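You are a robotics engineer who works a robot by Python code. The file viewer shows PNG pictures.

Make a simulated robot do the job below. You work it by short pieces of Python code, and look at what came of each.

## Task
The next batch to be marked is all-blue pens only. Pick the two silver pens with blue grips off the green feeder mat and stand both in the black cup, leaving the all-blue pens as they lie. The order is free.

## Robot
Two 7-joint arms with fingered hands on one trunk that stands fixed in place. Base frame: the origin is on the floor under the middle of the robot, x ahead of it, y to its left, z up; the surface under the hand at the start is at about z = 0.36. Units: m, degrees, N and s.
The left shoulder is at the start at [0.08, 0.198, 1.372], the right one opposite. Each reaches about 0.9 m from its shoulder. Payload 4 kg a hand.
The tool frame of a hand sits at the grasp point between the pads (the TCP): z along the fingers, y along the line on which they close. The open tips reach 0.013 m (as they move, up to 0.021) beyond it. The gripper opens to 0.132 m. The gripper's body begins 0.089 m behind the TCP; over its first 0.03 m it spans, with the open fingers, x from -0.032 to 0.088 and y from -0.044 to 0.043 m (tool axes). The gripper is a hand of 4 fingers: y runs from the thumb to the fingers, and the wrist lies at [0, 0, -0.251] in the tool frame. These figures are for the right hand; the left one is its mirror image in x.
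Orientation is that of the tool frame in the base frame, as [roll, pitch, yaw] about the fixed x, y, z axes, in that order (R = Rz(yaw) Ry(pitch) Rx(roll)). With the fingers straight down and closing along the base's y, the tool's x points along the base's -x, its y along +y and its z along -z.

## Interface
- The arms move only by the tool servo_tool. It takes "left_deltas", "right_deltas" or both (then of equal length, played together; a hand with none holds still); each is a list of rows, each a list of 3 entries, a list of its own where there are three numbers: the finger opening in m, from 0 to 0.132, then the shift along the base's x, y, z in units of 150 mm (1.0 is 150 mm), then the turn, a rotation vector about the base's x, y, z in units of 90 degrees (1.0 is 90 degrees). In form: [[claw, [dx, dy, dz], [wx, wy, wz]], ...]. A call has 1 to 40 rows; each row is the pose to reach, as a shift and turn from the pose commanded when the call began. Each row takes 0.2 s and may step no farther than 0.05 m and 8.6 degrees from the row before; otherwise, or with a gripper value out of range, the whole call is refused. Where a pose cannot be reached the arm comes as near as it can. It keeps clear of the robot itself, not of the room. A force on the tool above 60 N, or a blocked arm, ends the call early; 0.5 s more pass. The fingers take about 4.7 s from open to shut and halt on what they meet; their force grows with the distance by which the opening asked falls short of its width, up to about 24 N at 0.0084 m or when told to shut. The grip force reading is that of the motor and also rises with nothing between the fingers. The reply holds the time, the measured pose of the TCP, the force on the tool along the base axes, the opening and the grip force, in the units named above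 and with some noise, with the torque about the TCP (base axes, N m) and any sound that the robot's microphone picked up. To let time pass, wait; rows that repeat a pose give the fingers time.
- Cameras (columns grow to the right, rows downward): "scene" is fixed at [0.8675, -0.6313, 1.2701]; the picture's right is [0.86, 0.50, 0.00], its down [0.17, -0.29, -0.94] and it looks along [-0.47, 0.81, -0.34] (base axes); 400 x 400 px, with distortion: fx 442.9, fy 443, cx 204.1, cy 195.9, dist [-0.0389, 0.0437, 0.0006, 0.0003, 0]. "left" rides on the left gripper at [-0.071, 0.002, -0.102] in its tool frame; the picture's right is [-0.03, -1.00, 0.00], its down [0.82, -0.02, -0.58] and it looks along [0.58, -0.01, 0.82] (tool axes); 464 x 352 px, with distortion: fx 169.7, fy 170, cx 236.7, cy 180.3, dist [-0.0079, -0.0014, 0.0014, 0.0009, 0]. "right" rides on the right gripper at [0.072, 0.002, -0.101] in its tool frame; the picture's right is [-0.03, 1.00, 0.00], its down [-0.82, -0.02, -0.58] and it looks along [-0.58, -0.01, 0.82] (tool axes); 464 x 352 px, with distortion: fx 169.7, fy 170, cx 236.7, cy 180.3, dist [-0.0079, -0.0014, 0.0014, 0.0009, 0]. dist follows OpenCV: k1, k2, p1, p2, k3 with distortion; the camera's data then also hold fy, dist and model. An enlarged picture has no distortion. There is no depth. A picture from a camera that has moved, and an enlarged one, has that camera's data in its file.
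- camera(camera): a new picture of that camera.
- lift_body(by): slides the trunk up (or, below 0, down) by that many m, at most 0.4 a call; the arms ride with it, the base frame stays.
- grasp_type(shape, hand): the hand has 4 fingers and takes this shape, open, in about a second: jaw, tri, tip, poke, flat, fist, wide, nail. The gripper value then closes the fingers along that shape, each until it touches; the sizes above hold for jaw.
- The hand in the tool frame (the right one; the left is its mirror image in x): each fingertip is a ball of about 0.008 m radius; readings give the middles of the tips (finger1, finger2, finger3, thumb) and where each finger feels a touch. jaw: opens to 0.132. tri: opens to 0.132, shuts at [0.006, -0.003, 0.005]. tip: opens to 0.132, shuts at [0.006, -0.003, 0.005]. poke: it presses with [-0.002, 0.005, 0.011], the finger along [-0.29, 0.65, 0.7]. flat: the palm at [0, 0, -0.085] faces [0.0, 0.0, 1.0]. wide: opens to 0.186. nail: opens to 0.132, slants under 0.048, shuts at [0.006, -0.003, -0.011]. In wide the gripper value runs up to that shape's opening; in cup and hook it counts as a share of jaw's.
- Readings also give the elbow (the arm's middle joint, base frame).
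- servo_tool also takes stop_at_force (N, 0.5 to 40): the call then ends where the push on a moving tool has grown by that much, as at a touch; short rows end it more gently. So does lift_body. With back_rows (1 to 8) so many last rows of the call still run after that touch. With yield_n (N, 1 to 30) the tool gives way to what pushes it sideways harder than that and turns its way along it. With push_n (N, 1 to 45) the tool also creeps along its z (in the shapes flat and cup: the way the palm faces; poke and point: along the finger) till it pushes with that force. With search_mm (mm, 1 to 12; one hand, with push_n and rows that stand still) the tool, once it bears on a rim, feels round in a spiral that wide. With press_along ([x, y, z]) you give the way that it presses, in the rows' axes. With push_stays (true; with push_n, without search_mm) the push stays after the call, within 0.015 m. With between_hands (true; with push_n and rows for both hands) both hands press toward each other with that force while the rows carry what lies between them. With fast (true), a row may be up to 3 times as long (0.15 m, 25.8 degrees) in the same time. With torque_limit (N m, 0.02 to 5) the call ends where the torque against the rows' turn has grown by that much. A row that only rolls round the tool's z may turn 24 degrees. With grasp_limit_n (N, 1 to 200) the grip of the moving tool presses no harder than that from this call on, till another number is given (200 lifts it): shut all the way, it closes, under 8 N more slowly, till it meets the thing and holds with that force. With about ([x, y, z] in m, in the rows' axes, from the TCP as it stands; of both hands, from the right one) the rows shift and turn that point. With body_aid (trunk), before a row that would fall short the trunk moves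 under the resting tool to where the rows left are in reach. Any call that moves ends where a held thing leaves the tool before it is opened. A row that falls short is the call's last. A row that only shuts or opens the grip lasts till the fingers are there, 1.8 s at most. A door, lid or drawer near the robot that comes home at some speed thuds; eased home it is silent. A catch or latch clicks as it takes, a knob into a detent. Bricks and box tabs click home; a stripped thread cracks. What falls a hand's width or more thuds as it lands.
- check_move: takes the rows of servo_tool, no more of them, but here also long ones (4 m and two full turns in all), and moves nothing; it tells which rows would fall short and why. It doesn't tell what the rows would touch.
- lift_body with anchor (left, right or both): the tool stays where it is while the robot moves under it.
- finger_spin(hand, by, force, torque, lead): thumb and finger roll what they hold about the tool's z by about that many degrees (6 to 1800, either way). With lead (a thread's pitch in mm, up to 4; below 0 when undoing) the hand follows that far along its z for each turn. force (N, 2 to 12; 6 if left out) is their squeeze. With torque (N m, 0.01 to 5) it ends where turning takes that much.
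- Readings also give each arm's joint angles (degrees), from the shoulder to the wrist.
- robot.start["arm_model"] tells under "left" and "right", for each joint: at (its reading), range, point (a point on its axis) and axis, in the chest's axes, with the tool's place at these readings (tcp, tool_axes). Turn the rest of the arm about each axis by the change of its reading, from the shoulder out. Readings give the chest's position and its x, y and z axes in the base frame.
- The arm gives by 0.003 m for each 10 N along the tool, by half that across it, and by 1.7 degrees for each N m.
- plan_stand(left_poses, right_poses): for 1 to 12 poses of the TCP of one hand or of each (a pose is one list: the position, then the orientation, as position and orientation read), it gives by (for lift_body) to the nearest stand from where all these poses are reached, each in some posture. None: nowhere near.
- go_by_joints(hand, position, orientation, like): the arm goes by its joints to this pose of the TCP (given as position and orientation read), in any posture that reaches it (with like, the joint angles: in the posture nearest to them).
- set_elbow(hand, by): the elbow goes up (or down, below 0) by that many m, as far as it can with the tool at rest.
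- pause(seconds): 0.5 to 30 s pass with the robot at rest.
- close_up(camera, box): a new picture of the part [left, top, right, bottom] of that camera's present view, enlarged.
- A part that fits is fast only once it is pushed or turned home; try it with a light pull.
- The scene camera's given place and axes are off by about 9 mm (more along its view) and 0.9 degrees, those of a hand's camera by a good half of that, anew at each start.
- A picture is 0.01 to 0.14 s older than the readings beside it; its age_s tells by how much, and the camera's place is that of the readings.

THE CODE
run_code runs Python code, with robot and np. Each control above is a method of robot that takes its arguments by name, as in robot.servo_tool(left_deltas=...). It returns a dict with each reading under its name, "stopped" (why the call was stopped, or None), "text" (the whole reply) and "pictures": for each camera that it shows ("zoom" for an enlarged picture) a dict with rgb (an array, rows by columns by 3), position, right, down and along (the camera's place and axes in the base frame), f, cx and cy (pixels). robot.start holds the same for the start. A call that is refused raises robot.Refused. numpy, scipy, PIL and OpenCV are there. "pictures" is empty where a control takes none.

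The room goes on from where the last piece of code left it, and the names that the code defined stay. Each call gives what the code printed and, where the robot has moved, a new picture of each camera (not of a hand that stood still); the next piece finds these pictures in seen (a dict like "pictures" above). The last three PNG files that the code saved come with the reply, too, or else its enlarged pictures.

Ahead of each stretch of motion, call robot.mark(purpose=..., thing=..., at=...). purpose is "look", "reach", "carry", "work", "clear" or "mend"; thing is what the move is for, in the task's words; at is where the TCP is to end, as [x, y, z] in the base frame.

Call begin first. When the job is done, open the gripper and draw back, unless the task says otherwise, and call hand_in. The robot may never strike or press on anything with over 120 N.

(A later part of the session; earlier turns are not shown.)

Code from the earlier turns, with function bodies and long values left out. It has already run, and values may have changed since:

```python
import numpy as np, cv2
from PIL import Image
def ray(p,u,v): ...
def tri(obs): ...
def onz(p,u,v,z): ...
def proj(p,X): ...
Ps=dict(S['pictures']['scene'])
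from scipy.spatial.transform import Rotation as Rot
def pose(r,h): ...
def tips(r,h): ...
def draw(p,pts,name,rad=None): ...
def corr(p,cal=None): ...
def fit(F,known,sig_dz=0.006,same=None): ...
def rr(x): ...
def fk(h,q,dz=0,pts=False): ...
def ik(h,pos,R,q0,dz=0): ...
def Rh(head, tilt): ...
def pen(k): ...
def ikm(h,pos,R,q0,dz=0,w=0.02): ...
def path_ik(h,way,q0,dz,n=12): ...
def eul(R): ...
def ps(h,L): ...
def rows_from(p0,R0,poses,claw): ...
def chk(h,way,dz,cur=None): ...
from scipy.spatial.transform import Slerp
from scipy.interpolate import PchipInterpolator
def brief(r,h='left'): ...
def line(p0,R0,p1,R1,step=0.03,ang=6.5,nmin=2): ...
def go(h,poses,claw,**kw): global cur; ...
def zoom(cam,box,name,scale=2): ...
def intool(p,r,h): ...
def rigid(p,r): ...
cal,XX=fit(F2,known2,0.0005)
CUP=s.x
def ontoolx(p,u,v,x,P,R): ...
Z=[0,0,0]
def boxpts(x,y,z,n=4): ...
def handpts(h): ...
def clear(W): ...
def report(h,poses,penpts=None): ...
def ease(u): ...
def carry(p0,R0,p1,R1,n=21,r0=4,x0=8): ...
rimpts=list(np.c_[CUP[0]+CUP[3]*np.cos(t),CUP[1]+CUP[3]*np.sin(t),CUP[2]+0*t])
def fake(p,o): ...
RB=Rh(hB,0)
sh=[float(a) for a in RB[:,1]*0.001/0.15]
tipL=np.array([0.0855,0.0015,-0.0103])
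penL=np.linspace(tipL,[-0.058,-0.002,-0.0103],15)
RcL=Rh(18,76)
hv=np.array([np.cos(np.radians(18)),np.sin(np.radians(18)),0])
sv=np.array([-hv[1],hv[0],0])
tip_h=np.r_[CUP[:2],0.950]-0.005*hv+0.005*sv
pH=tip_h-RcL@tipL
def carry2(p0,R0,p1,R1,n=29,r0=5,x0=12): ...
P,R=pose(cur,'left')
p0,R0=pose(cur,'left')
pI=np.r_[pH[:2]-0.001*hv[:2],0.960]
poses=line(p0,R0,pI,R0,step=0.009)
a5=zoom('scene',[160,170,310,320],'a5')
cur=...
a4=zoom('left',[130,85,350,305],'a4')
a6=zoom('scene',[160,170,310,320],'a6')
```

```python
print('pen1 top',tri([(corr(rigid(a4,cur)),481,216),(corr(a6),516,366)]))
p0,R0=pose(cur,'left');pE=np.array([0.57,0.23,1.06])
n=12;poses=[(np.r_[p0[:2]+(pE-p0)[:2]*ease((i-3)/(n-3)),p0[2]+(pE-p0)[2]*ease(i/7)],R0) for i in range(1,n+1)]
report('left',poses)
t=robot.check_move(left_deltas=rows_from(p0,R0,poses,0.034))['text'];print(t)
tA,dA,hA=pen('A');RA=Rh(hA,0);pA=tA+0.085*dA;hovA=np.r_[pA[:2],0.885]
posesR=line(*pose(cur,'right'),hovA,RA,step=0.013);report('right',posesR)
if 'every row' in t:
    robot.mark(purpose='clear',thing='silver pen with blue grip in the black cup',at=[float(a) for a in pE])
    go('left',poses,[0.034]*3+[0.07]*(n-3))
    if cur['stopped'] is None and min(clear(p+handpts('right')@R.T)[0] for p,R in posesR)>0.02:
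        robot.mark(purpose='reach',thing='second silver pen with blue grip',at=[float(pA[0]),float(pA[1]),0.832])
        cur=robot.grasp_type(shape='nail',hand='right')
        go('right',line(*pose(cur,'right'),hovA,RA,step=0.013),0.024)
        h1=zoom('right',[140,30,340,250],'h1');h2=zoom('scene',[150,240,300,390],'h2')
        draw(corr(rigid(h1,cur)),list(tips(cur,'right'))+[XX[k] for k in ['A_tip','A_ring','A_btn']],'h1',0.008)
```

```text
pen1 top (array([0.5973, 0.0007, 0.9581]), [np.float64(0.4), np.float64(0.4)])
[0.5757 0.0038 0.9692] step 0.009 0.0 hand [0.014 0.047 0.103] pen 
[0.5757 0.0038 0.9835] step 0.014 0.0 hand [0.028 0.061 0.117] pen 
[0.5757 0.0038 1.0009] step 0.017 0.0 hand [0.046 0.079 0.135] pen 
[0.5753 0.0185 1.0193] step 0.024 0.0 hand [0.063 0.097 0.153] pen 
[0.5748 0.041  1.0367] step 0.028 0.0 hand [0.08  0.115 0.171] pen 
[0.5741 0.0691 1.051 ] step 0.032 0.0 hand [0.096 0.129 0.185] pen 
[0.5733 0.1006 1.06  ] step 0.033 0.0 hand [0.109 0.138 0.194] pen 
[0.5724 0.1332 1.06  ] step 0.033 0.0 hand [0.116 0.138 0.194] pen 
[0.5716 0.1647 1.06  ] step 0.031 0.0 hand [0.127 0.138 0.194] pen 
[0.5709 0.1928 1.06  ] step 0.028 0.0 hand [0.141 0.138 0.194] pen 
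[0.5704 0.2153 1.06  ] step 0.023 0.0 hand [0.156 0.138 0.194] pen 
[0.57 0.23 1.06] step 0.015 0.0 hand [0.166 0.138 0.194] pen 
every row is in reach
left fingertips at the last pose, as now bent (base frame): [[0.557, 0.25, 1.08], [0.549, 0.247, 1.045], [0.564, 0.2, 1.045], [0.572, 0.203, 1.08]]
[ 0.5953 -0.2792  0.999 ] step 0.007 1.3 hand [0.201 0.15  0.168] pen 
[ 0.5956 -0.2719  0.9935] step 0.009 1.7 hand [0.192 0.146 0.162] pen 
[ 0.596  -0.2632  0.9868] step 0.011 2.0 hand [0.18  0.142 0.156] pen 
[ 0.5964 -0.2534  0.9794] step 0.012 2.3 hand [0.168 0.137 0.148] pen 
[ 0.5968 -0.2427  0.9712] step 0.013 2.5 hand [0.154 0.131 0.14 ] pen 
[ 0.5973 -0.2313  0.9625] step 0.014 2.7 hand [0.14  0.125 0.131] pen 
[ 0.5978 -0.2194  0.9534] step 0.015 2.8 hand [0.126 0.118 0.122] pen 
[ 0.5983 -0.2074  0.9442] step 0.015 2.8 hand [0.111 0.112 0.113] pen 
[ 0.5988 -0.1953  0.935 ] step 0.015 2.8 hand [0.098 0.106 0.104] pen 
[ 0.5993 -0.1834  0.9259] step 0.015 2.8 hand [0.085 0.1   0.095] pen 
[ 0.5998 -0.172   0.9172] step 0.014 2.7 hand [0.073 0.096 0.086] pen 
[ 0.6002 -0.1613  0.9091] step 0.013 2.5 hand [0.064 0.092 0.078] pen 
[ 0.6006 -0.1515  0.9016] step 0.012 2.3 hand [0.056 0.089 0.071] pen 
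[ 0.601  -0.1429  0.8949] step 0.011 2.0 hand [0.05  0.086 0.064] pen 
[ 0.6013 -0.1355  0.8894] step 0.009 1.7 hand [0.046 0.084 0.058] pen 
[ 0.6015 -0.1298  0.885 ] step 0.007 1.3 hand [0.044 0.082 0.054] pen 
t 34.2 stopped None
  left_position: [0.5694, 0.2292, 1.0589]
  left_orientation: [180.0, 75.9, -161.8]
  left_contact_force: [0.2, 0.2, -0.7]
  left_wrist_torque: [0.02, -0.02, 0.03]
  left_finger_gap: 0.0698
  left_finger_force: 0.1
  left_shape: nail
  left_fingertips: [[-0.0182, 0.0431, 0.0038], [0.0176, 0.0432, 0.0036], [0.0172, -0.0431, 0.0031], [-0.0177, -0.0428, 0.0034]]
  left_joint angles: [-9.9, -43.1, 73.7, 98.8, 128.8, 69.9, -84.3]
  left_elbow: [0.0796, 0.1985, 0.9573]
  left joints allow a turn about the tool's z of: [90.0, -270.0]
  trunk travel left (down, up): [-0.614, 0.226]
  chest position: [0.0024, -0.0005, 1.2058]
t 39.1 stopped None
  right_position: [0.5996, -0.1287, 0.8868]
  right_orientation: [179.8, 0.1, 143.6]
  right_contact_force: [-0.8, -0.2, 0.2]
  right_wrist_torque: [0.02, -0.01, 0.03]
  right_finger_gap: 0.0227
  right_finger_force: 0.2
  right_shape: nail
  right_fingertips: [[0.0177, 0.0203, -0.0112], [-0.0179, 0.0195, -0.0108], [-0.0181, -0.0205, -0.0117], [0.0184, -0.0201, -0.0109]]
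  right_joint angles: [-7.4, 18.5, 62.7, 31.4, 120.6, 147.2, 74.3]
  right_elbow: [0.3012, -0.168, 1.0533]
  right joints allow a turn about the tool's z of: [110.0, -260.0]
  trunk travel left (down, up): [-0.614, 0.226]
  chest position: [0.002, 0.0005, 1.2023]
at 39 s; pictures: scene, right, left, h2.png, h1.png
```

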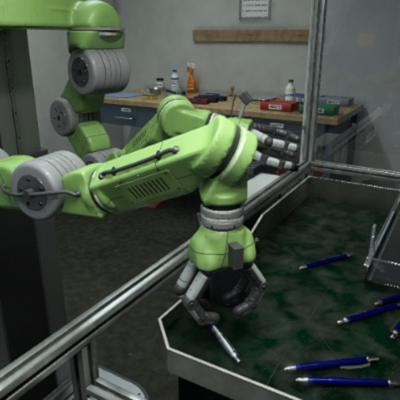

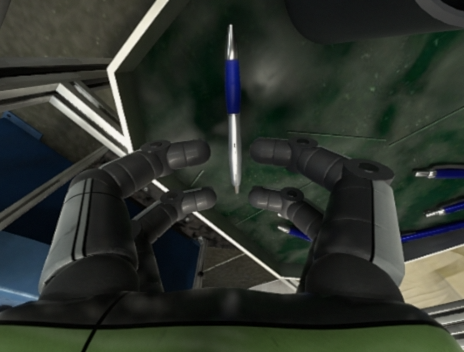

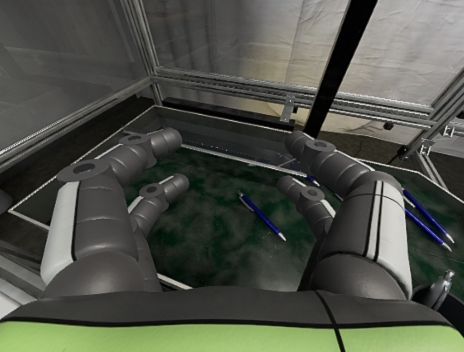

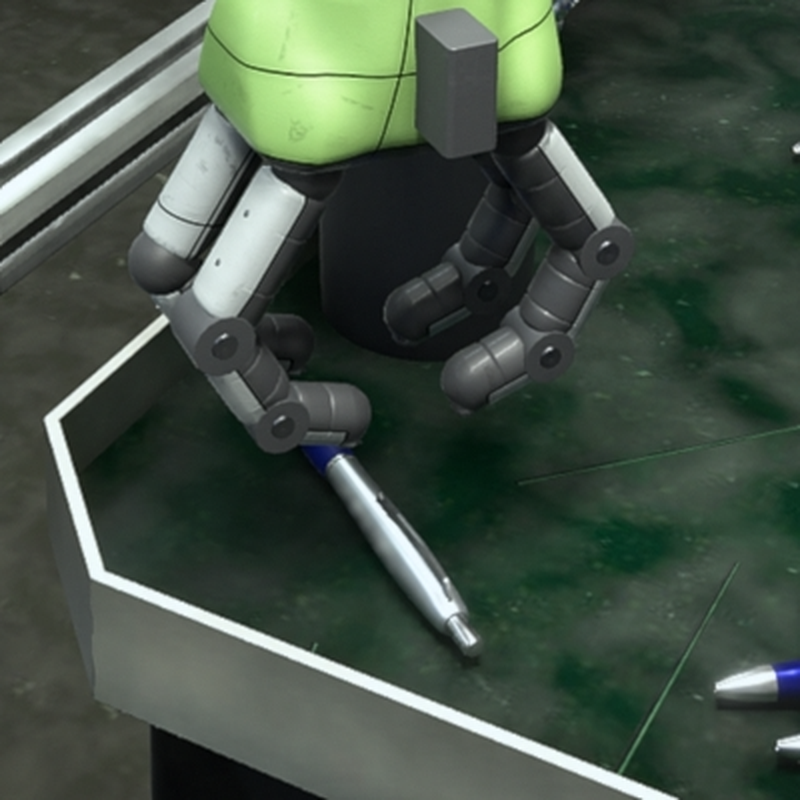

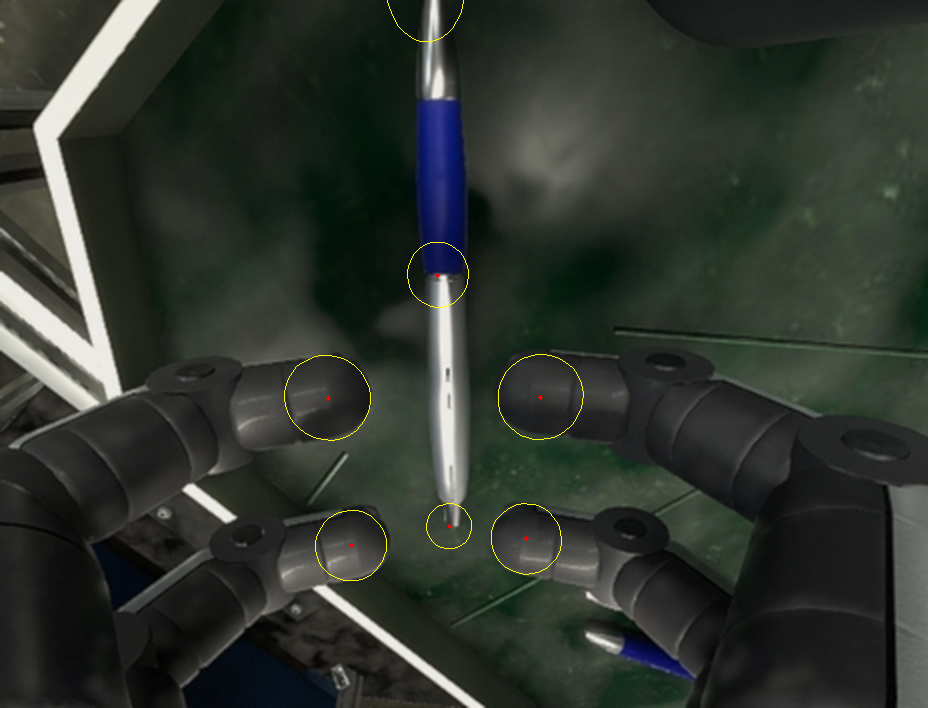

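```python
c_=corr(rigid(h1,cur));pts=np.array([onz(c_,*uv,0.8418) for uv in [(437,99),(443,273),(453,525)]]);print(pts)
dA=pts[2]-pts[0];dA/=np.linalg.norm(dA);hA=np.degrees(np.arctan2(dA[1],dA[0]));RA=Rh(hA,0)
pA=pts[2]-0.0585*dA;pA[2]=0.8345;print(hA,pA)
p0,R0=pose(cur,'right')
poses=[(np.r_[p0[:2]+(pA-p0)[:2]*a,p0[2]+(pA-p0)[2]*k],RA) for a,k in zip([.5,1,1,1,1],[.22,.52,.78,.94,1])]
go('right',poses,0.024)
cur=robot.servo_tool(right_deltas=[[0.024,Z,Z]]*5,push_n=3);brief(cur,'right')
h1=zoom('right',[150,70,330,240],'h1');h2=zoom('scene',[150,250,300,400],'h2')
```

```text
[[ 0.5484 -0.089   0.8418]
 [ 0.5787 -0.1114  0.8418]
 [ 0.6484 -0.1622  0.8418]]
-36.211720890699866 [ 0.6012 -0.1277  0.8345]
t 40.3 stopped None
  right_position: [0.6011, -0.1284, 0.8332]
  right_orientation: [179.8, -0.2, 143.7]
  right_contact_force: [0.6, -0.6, 0.2]
  right_wrist_torque: [0.0, -0.01, 0.0]
  right_finger_gap: 0.0227
  right_finger_force: 0.0
  right_shape: nail
  right_fingertips: [[0.0177, 0.0203, -0.0112], [-0.0179, 0.0195, -0.0108], [-0.0181, -0.0205, -0.0117], [0.0184, -0.0201, -0.0109]]
  right_joint angles: [-7.5, 18.1, 52.7, 37.8, 126.8, 139.1, 80.6]
  right_elbow: [0.2989, -0.1665, 1.0197]
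  right joints allow a turn about the tool's z of: [110.0, -260.0]
  trunk travel left (down, up): [-0.614, 0.226]
  chest position: [0.0021, 0.0005, 1.2023]
t 41.8 stopped None
  right_position: [0.602, -0.1287, 0.8319]
  right_orientation: [180.0, 0.2, 144.0]
  right_contact_force: [0.7, -0.9, 4.2]
  right_mean force: [0.01, -0.06, 2.42]
  right_wrist_torque: [0.03, -0.03, -0.03]
  right_finger_gap: 0.0239
  right_finger_force: 0.1
  right_shape: nail
  right_fingertips: [[0.019, 0.0199, -0.0113], [-0.0177, 0.019, -0.011], [-0.0181, -0.0205, -0.0117], [0.0184, -0.0201, -0.0109]]
  right_touch: [[0.0193, 0.0171, -0.0039], [-0.0183, 0.017, -0.0031], [-0.0181, -0.0171, -0.0033], [0.018, -0.0195, -0.0033]]
  right_joint angles: [-7.5, 18.5, 52.1, 37.8, 127.0, 138.6, 80.6]
  right_elbow: [0.2978, -0.1673, 1.021]
  right joints allow a turn about the tool's z of: [110.0, -260.0]
  trunk travel left (down, up): [-0.614, 0.226]
  chest position: [0.0016, 0.0004, 1.2024]
at 42 s; pictures: scene, right, h1.png, h2.png
```

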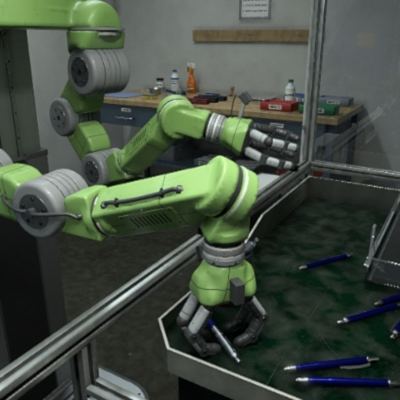

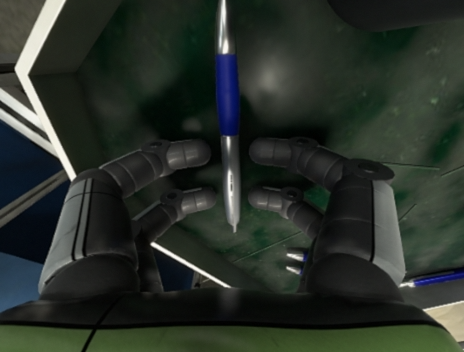

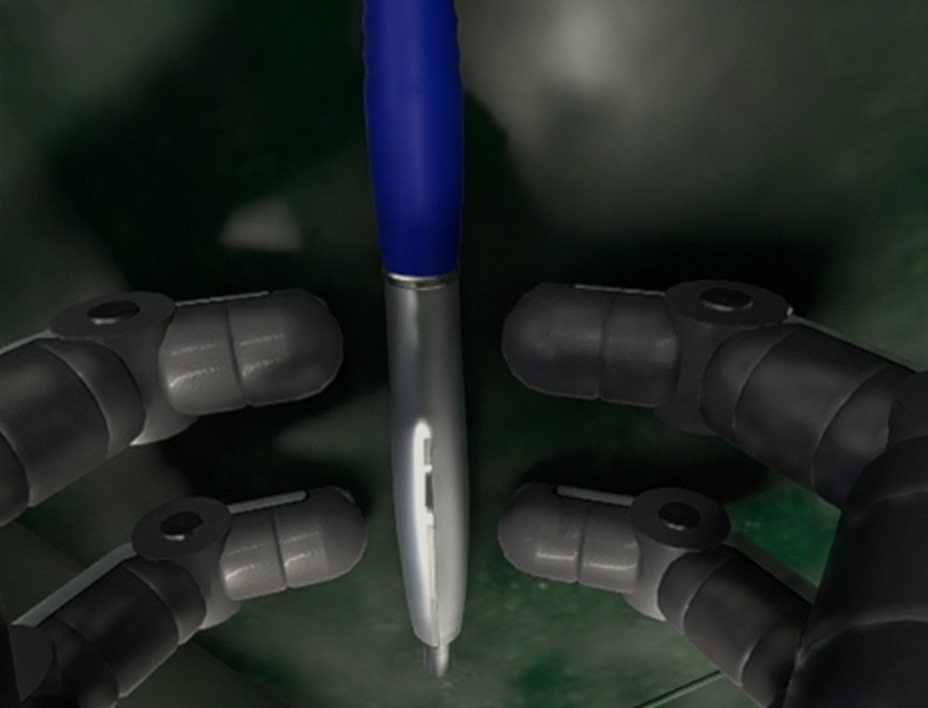

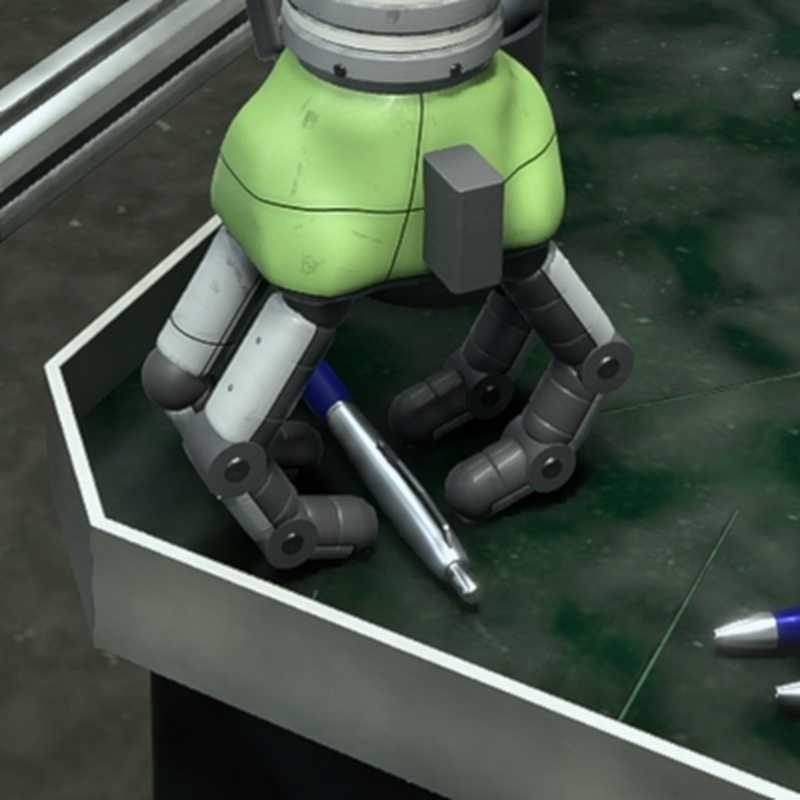

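```python
cur=robot.servo_tool(right_deltas=[[0.0,Z,Z]]*2,push_n=3,grasp_limit_n=3);brief(cur,'right')
h1=zoom('right',[150,70,330,240],'h1')
tipR=np.array([0.086,0,-0.0103]);penR=np.linspace(tipR,[-0.0575,0,-0.0103],30)
top1=np.array([0.5973,0.0007,0.9581]);u=(top1[:2]-CUP[:2]);u/=np.linalg.norm(u)
pen1=np.linspace(np.r_[CUP[:2]-0.031*u,0.839],top1,60)
RcR=Rh(0,72)
lowp=np.array([0.557,-0.0225,0]);pI=lowp-RcR@np.array([0.018,0,-0.0103]);pI[2]=0.959
pH2=pI+[0.008,0.003,0.07]
poses=carry2(*pose(cur,'right'),pH2,RcR,n=30,r0=6,x0=13)
ins=line(pH2,RcR,pI,RcR,step=0.009)
report('right',poses[10:]+ins,penR)
from scipy.spatial.distance import cdist
tipsR=np.concatenate([np.linspace([sx,sy*0.012,-0.011],[sx,sy*0.04,-0.018],8) for sx in(-.018,.018) for sy in(-1,1)])
print('tip',pI+RcR@tipR,'pen-pen axis',min(cdist(p+penR@R.T,pen1).min() for p,R in poses+ins),'finger axis-pen1',min(cdist(p+tipsR@R.T,pen1).min() for p,R in poses+ins),'hand',min(cdist(p+handpts('right')@R.T,pen1).min() for p,R in poses))
print(robot.check_move(right_deltas=rows_from(*pose(cur,'right'),poses+ins,0))['text'])
```

```text
t 43.3 stopped None
  right_position: [0.6019, -0.1287, 0.8316]
  right_orientation: [-179.9, 0.1, 144.0]
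  right_contact_force: [-0.1, 0.2, 2.9]
  right_mean force: [-0.67, 0.23, 3.22]
  right_wrist_torque: [-0.02, -0.01, 0.06]
  right_finger_gap: 0.0105
  right_finger_force: 3.2
  right_shape: nail
  right_fingertips: [[0.0181, 0.0108, -0.0122], [-0.0184, 0.012, -0.011], [-0.0171, -0.013, -0.0113], [0.0179, -0.0132, -0.0113]]
  right_touch: [[0.018, 0.0058, -0.0099], [-0.019, 0.007, -0.01], [-0.0172, -0.008, -0.0092], [0.0185, -0.008, -0.0087]]
  right_joint angles: [-7.5, 18.4, 52.1, 37.7, 127.0, 138.7, 80.5]
  right_elbow: [0.2978, -0.1673, 1.021]
  right joints allow a turn about the tool's z of: [110.0, -260.0]
  trunk travel left (down, up): [-0.614, 0.226]
  chest position: [0.0018, 0.0006, 1.2023]
[ 0.6019 -0.1287  0.939 ] step 0.107 11.9 hand [0.046 0.101 0.102] pen [0.042 0.074 0.098]
[ 0.6019 -0.1287  0.949 ] step 0.010 3.4 hand [0.049 0.105 0.111] pen [0.044 0.077 0.104]
[ 0.6019 -0.1287  0.9584] step 0.009 3.7 hand [0.054 0.11  0.118] pen [0.048 0.079 0.108]
[ 0.6013 -0.1255  0.9673] step 0.009 3.9 hand [0.056 0.114 0.126] pen [0.048 0.081 0.112]
[ 0.6004 -0.1211  0.9753] step 0.009 4.0 hand [0.058 0.118 0.132] pen [0.048 0.083 0.114]
[ 0.5993 -0.1156  0.9825] step 0.009 4.2 hand [0.06  0.122 0.137] pen [0.046 0.084 0.116]
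[ 0.5981 -0.1092  0.9886] step 0.009 4.2 hand [0.061 0.124 0.141] pen [0.044 0.085 0.117]
[ 0.5967 -0.1022  0.9936] step 0.009 4.3 hand [0.062 0.127 0.145] pen [0.04  0.085 0.117]
[ 0.5952 -0.0946  0.9979] step 0.009 4.3 hand [0.062 0.122 0.147] pen [0.036 0.085 0.116]
[ 0.5936 -0.0865  1.0022] step 0.009 4.2 hand [0.062 0.118 0.15 ] pen [0.031 0.085 0.115]
[ 0.592  -0.0783  1.0063] step 0.009 4.2 hand [0.062 0.113 0.153] pen [0.027 0.085 0.115]
[ 0.5903 -0.0699  1.0102] step 0.009 4.0 hand [0.063 0.108 0.155] pen [0.024 0.086 0.115]
[ 0.5887 -0.0617  1.014 ] step 0.009 3.9 hand [0.064 0.104 0.158] pen [0.021 0.088 0.115]
[ 0.5871 -0.0536  1.0174] step 0.009 3.7 hand [0.066 0.1   0.156] pen [0.02  0.089 0.115]
[ 0.5856 -0.046   1.0205] step 0.008 3.4 hand [0.068 0.096 0.152] pen [0.02  0.091 0.115]
[ 0.5842 -0.039   1.0232] step 0.008 3.1 hand [0.069 0.093 0.149] pen [0.021 0.092 0.115]
[ 0.5829 -0.0326  1.0254] step 0.007 2.8 hand [0.071 0.09  0.146] pen [0.023 0.094 0.116]
[ 0.5819 -0.0271  1.0272] step 0.006 2.4 hand [0.072 0.087 0.143] pen [0.025 0.095 0.116]
[ 0.581  -0.0227  1.0284] step 0.005 2.0 hand [0.073 0.085 0.141] pen [0.027 0.096 0.116]
[ 0.5804 -0.0195  1.029 ] step 0.003 1.6 hand [0.072 0.083 0.139] pen [0.028 0.097 0.115]
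[ 0.5797 -0.0198  1.0231] step 0.006 0.0 hand [0.068 0.077 0.133] pen [0.024 0.093 0.11 ]
[ 0.5787 -0.0201  1.0148] step 0.008 0.0 hand [0.06  0.068 0.124] pen [0.019 0.088 0.101]
[ 0.5776 -0.0205  1.0048] step 0.010 0.0 hand [0.05  0.058 0.114] pen [0.017 0.082 0.091]
[ 0.5764 -0.021   0.994 ] step 0.011 0.0 hand [0.039 0.048 0.104] pen [0.016 0.077 0.08 ]
[ 0.5751 -0.0215  0.9832] step 0.011 0.0 hand [0.029 0.037 0.093] pen [0.015 0.073 0.07 ]
[ 0.574  -0.0219  0.9732] step 0.010 0.0 hand [0.019 0.027 0.083] pen [0.014 0.071 0.06 ]
[ 0.573  -0.0222  0.9649] step 0.008 0.0 hand [0.01  0.019 0.075] pen [0.013 0.07  0.051]
[ 0.5724 -0.0225  0.959 ] step 0.006 0.0 hand [0.004 0.013 0.069] pen [0.012 0.069 0.045]
tip [ 0.536  -0.0225  0.8804] pen-pen axis 0.016344801404899047 finger axis-pen1 0.02904547810783197 hand 0.05288331888504483
every row is in reach
right fingertips at the last pose, as now bent (base frame): [[0.555, -0.011, 0.945], [0.567, -0.01, 0.979], [0.567, -0.035, 0.979], [0.556, -0.035, 0.944]]
at 43 s; pictures: scene, right, h1.png
```

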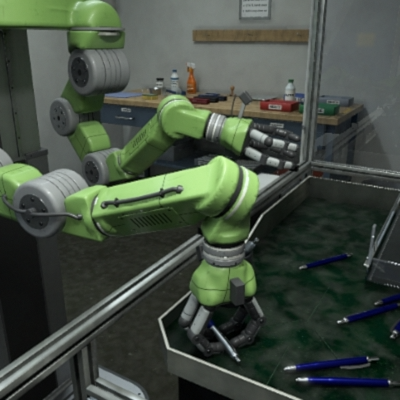

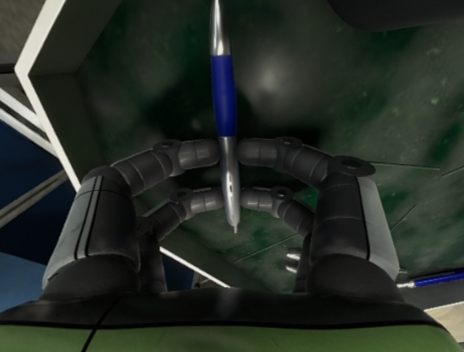

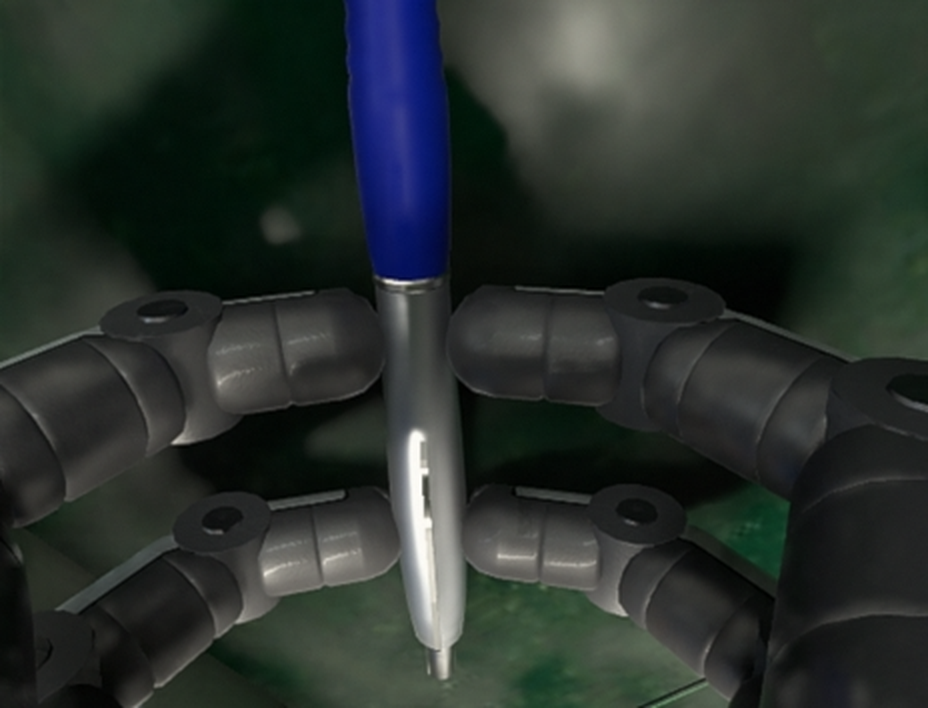

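```python
tipR=np.array([0.086,-0.002,-0.0103]);penR=np.linspace(tipR,[-0.0575,0,-0.0103],30)
RcR=Rh(0,69)
lowp=np.array([0.561,-0.021,0]);pI=lowp-RcR@np.array([0.018,0,-0.0103]);pI[2]=0.959
pH2=pI+[0.010,0.003,0.07]
poses=carry2(*pose(cur,'right'),pH2,RcR,n=30,r0=6,x0=13)
print(np.min([clear(p+penR@R.T) for p,R in poses],0),clear(pI+handpts('right')@RcR.T))
robot.mark(purpose='carry',thing='second silver pen with blue grip, to the black cup',at=[float(a) for a in pI])
go('right',poses,0.0)
h1=zoom('right',[150,70,330,240],'h1')
a4=zoom('right',[110,0,350,180],'a4');a5=zoom('scene',[130,150,300,320],'a5')
P,R=pose(cur,'right')
draw(corr(rigid(a4,cur)),rimpts+[P+R@tipR],'a4');draw(corr(a5),rimpts+[P+R@tipR,P+R@np.array([0.09,-0.018,-0.098]),P+R@np.array([0.09,-0.018,-0.135])],'a5')
```

```text
[0.022 0.064 0.015] [0.005 0.019 0.075]
t 49.7 stopped None
  right_position: [0.5873, -0.0189, 1.0286]
  right_orientation: [179.7, 68.9, 179.8]
  right_contact_force: [0.2, -0.9, -0.6]
  right_wrist_torque: [0.04, -0.02, 0.0]
  right_finger_gap: 0.0101
  right_finger_force: 3.0
  right_shape: nail
  right_fingertips: [[0.018, 0.011, -0.0112], [-0.0184, 0.012, -0.011], [-0.0171, -0.013, -0.0113], [0.0179, -0.0132, -0.0113]]
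  right_touch: [[0.0175, 0.0036, -0.011], [-0.0194, 0.0064, -0.0116], [-0.0174, -0.0071, -0.0106], [0.0181, -0.0061, -0.0103]]
  right_joint angles: [-33.3, -20.6, 60.5, 92.9, 122.9, 84.2, 91.0]
  right_elbow: [0.141, -0.1556, 0.9378]
  right joints allow a turn about the tool's z of: [90.0, -270.0]
  trunk travel left (down, up): [-0.614, 0.226]
  chest position: [0.0005, 0.0006, 1.2025]
at 50 s; pictures: scene, right, h1.png, a4.png, a5.png
```

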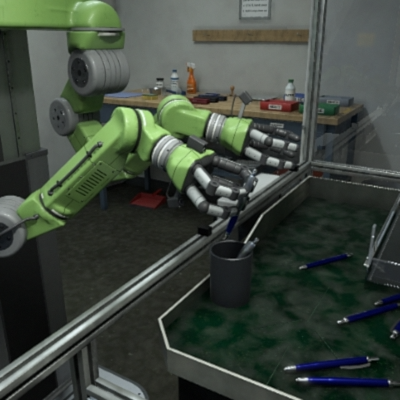

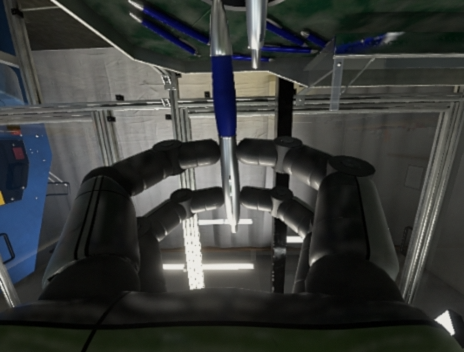

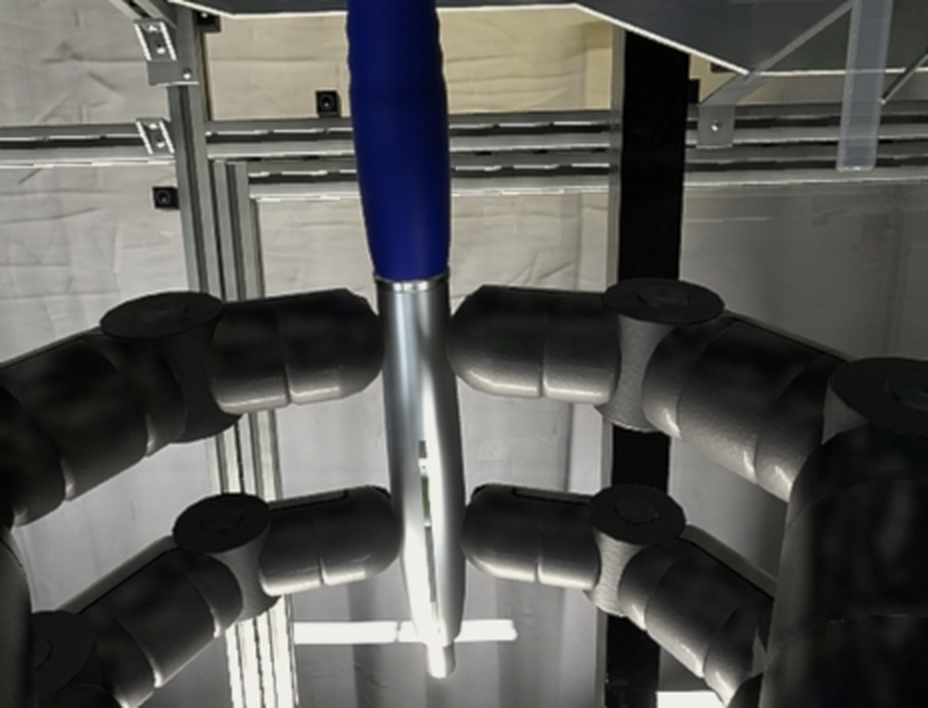

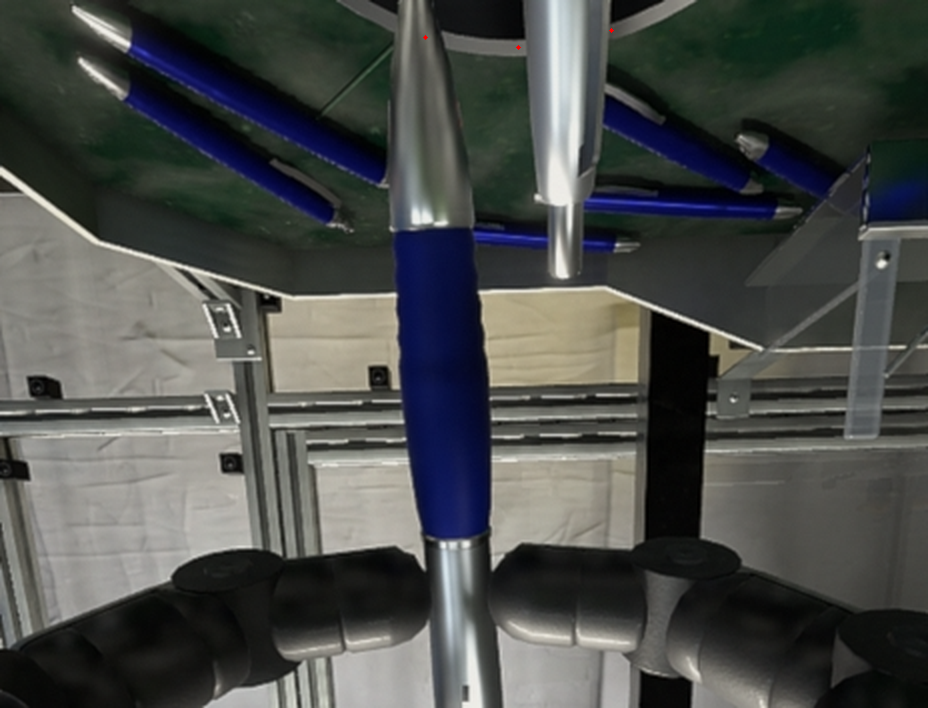

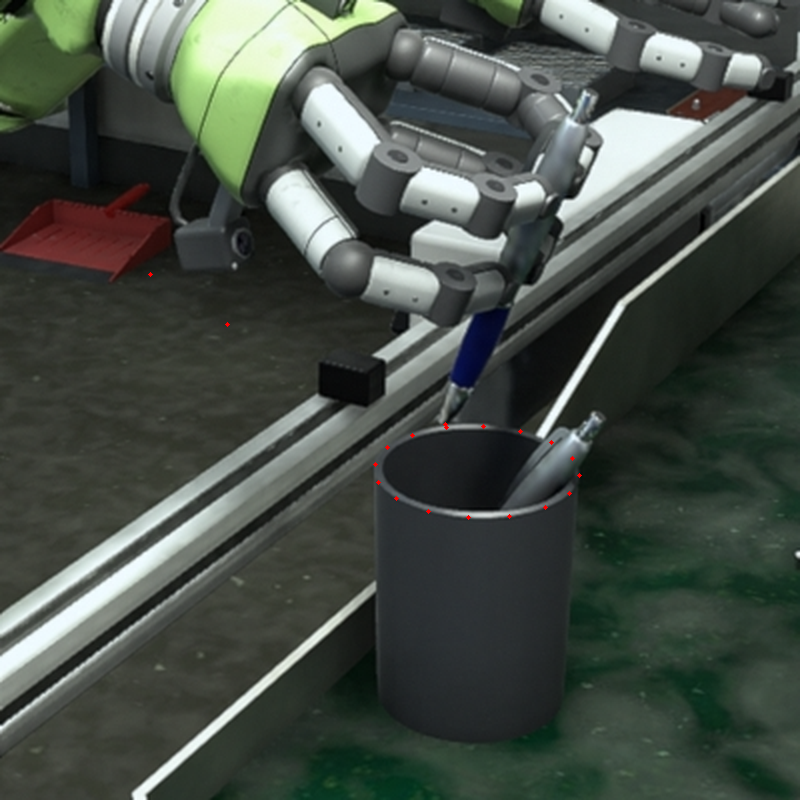

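```python
p0,R0=pose(cur,'right')
go('right',line(p0,R0,pI,R0,step=0.009),0.0)
if cur['stopped'] is None and np.linalg.norm(np.array(cur['right_position'])-pI)<0.005:
    robot.mark(purpose='clear',thing='second silver pen with blue grip in the black cup',at=[0.55,-0.15,1.07])
    cur=robot.servo_tool(right_deltas=[[0.034,Z,Z]]);brief(cur,'right')
a4=zoom('right',[110,40,350,220],'a4');a6=zoom('scene',[160,170,310,320],'a6')
```

```text
t 51.7 stopped None
  right_position: [0.5752, -0.0196, 0.9586]
  right_orientation: [179.7, 68.8, 179.8]
  right_contact_force: [0.2, -0.7, -0.1]
  right_wrist_torque: [0.0, 0.02, 0.01]
  right_finger_gap: 0.0101
  right_finger_force: 2.9
  right_shape: nail
  right_fingertips: [[0.018, 0.011, -0.0112], [-0.0184, 0.012, -0.011], [-0.0171, -0.013, -0.0113], [0.0179, -0.0132, -0.0113]]
  right_touch: [[0.0185, 0.0032, -0.0112], [-0.0193, 0.0064, -0.0104], [-0.0178, -0.0074, -0.0107], [0.0183, -0.0057, -0.0115]]
  right_joint angles: [-34.3, -24.6, 51.7, 95.4, 123.1, 74.1, 101.7]
  right_elbow: [0.1129, -0.177, 0.9183]
  right joints allow a turn about the tool's z of: [70.0, -290.0]
  trunk travel left (down, up): [-0.614, 0.226]
  chest position: [0.0005, 0.0006, 1.2024]
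t 53.2 stopped None
  right_position: [0.5754, -0.0198, 0.9587]
  right_orientation: [179.6, 68.8, 179.7]
  right_contact_force: [-0.1, 0.5, -0.3]
  right_mean force: [-0.15, 0.05, 0.04]
  right_wrist_torque: [0.02, 0.0, -0.01]
  right_finger_gap: 0.0321
  right_finger_force: 0.0
  right_shape: nail
  right_fingertips: [[0.018, 0.0256, -0.0117], [-0.0181, 0.0244, -0.0107], [-0.0182, -0.0251, -0.0102], [0.0175, -0.0249, -0.0098]]
  right_joint angles: [-34.2, -24.6, 51.7, 95.4, 123.2, 74.1, 101.6]
  right_elbow: [0.1129, -0.177, 0.9183]
  right joints allow a turn about the tool's z of: [70.0, -290.0]
  trunk travel left (down, up): [-0.614, 0.226]
  chest position: [0.0005, 0.0006, 1.2024]
at 53 s; pictures: scene, right, a4.png, a6.png
```

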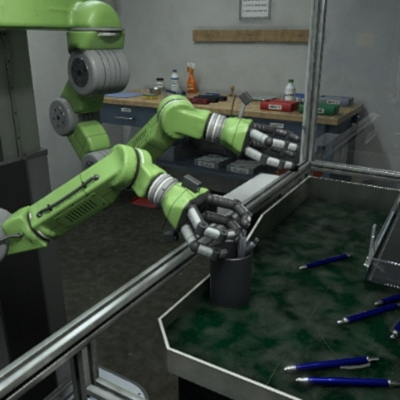

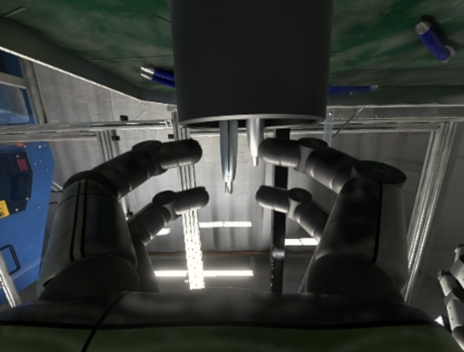

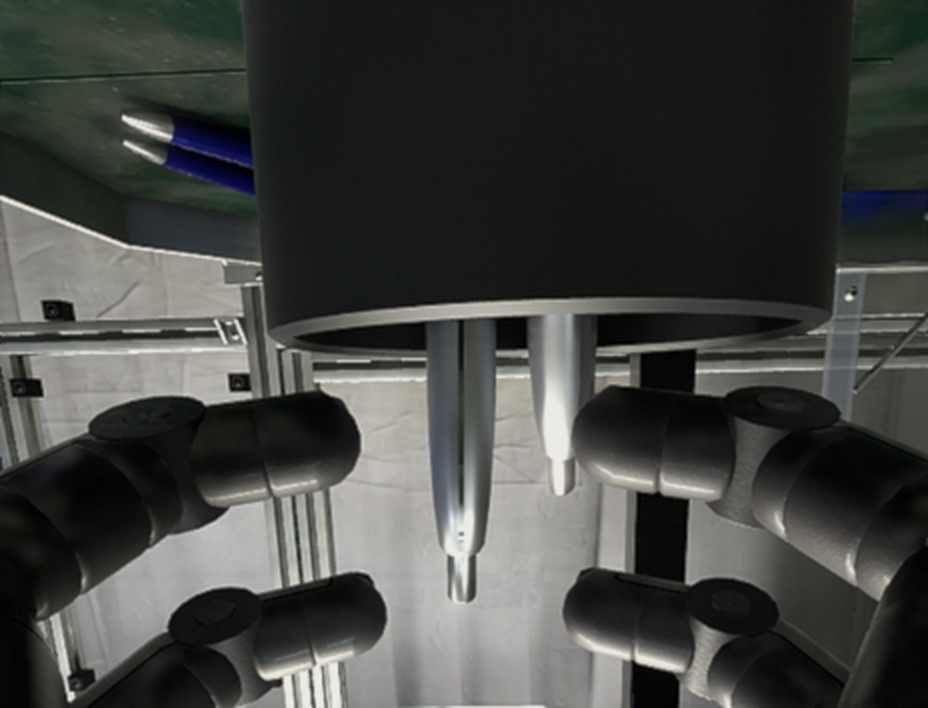

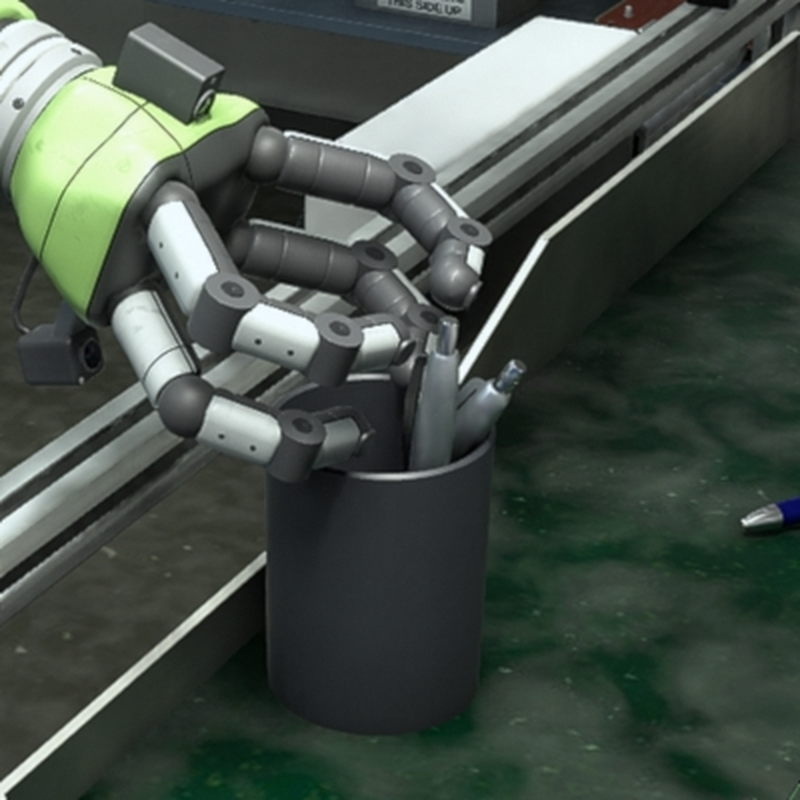

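```python
print('pen2 top',tri([(corr(rigid(a4,cur)),462,600),(corr(a6),448,323)]))
p0,R0=pose(cur,'right');pE=np.array([0.56,-0.12,1.10])
n=11;poses=[(np.r_[p0[0]+(pE-p0)[0]*ease(i/n),p0[1]+(pE-p0)[1]*ease((i-4)/(n-4)),p0[2]+(pE-p0)[2]*ease(i/9)],R0) for i in range(1,n+1)]
t=robot.check_move(right_deltas=rows_from(p0,R0,poses,0.034))['text'];print(t)
if 'every row' in t:
    robot.mark(purpose='clear',thing='second silver pen with blue grip in the black cup',at=[float(a) for a in pE])
    go('right',poses,[0.034]*3+[0.07]*(n-3))
e1=zoom('scene',[170,200,310,340],'e1')
now=robot.camera(camera='scene')['pictures']['scene']['rgb']
Image.fromarray(np.hstack([Ps['rgb'][190:,150:],now[190:,150:]])).resize((1500,630),Image.LANCZOS).save('cmp.png')
e2=zoom('left',[0,90,464,330],'e2',3)
```

```text
pen2 top (array([ 0.5838, -0.0232,  0.9796]), [np.float64(0.7), np.float64(0.7)])
every row is in reach
right fingertips at the last pose, as now bent (base frame): [[0.544, -0.095, 1.087], [0.557, -0.095, 1.121], [0.557, -0.145, 1.121], [0.545, -0.145, 1.087]]
t 55.8 stopped None
  right_position: [0.5623, -0.1193, 1.0988]
  right_orientation: [179.6, 68.8, 179.8]
  right_contact_force: [0.0, -0.2, 0.4]
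  right_wrist_torque: [0.01, 0.03, 0.0]
  right_finger_gap: 0.0697
  right_finger_force: 0.0
  right_shape: nail
  right_fingertips: [[0.0184, 0.0427, 0.0037], [-0.0181, 0.0439, 0.004], [-0.018, -0.0426, 0.0038], [0.0175, -0.0434, 0.0032]]
  right_joint angles: [-17.5, -28.1, 70.2, 104.5, 135.0, 94.8, 71.2]
  right_elbow: [0.1384, -0.1789, 0.9572]
  right joints allow a turn about the tool's z of: [110.0, -250.0]
  trunk travel left (down, up): [-0.614, 0.226]
  chest position: [0.0012, 0.0001, 1.2031]
at 56 s; pictures: scene, right, e1.png, cmp.png, e2.png
```

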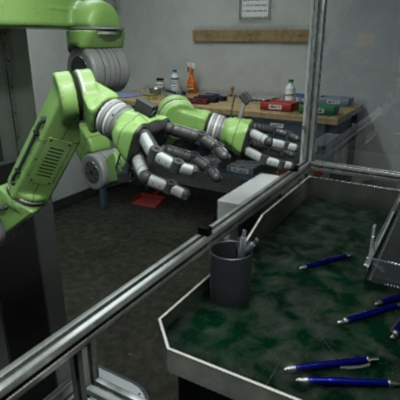

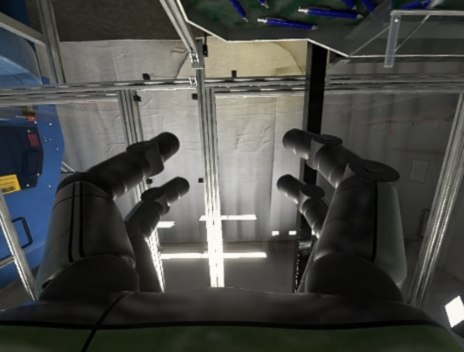

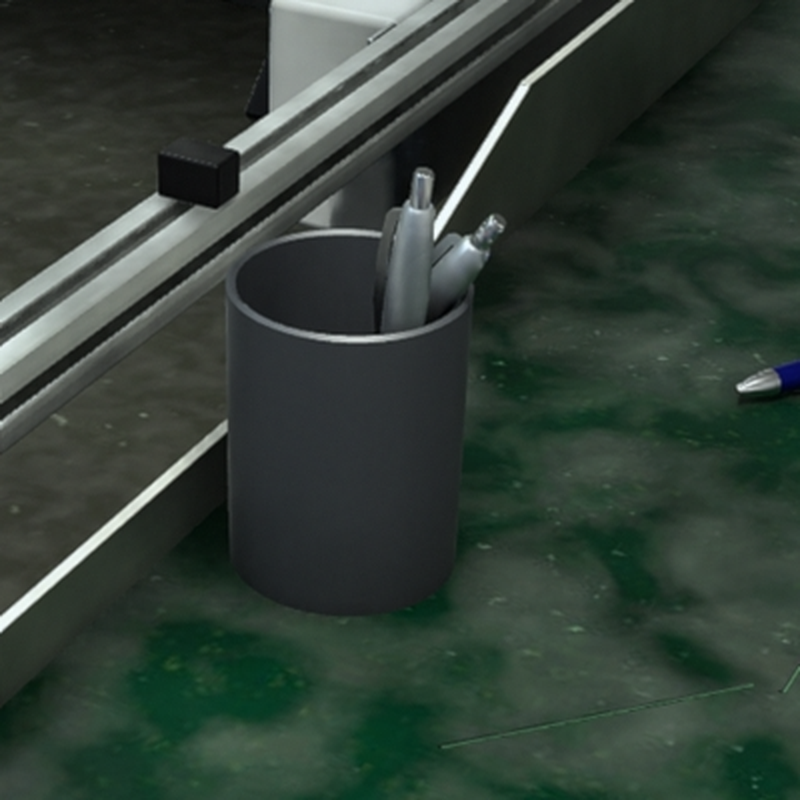

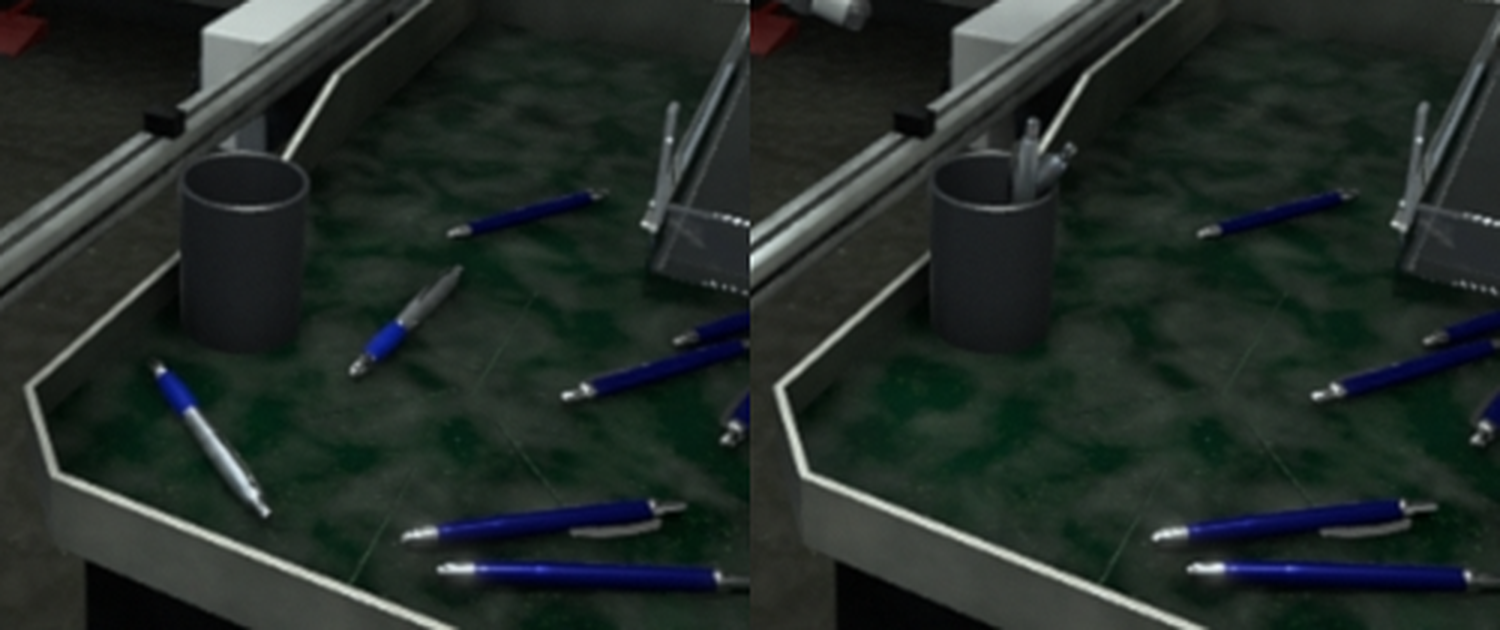

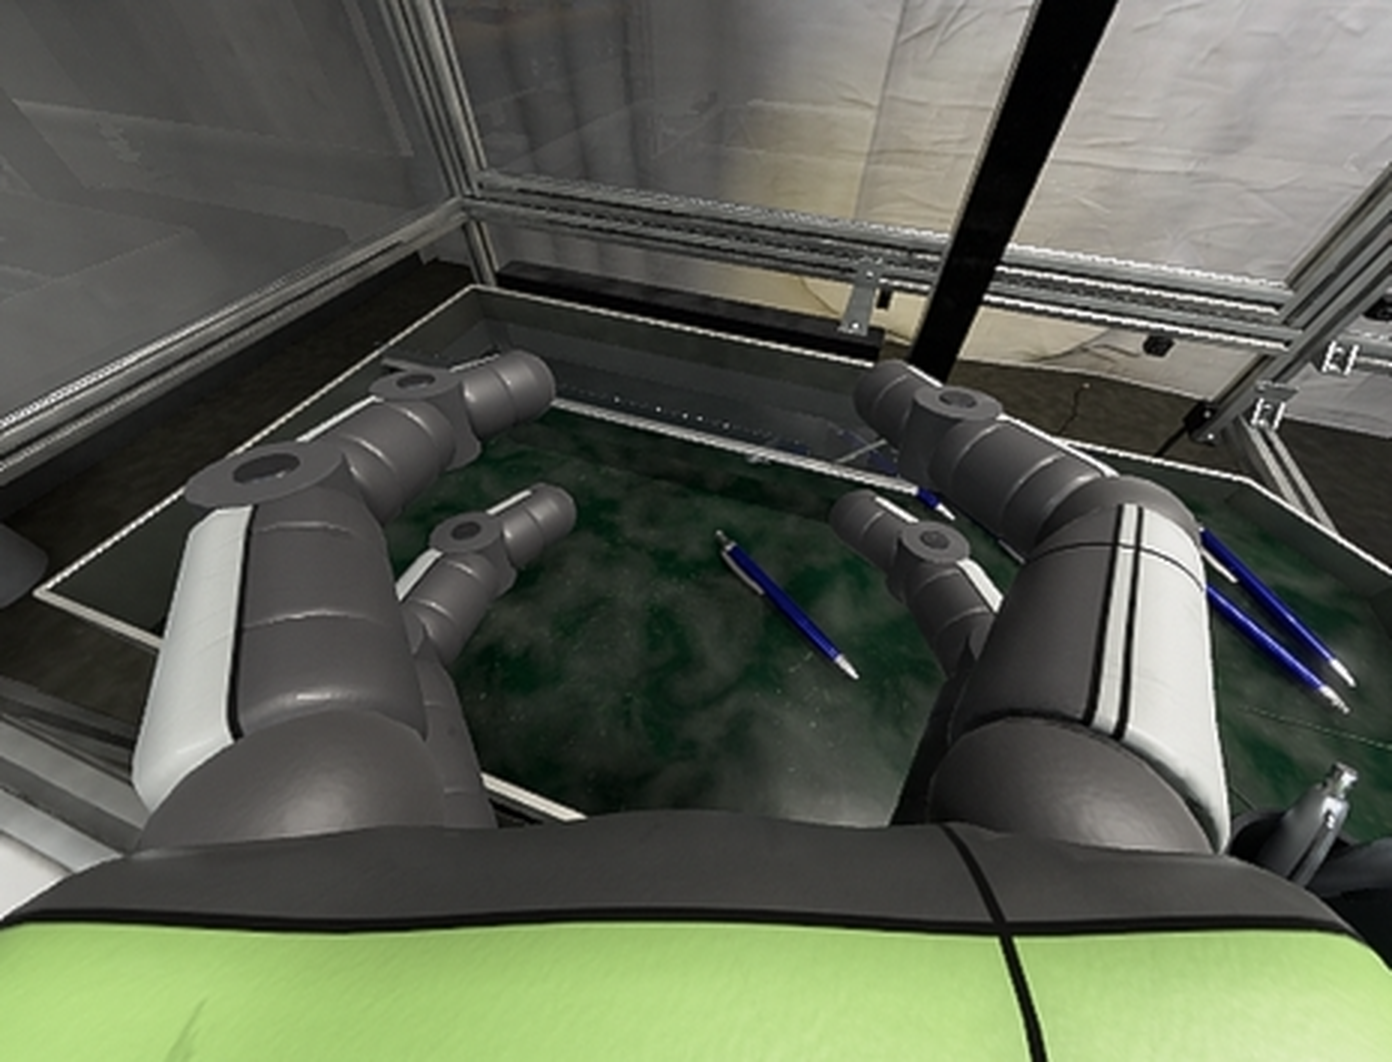

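Request:
hand_in()

```text
Handed in.
```

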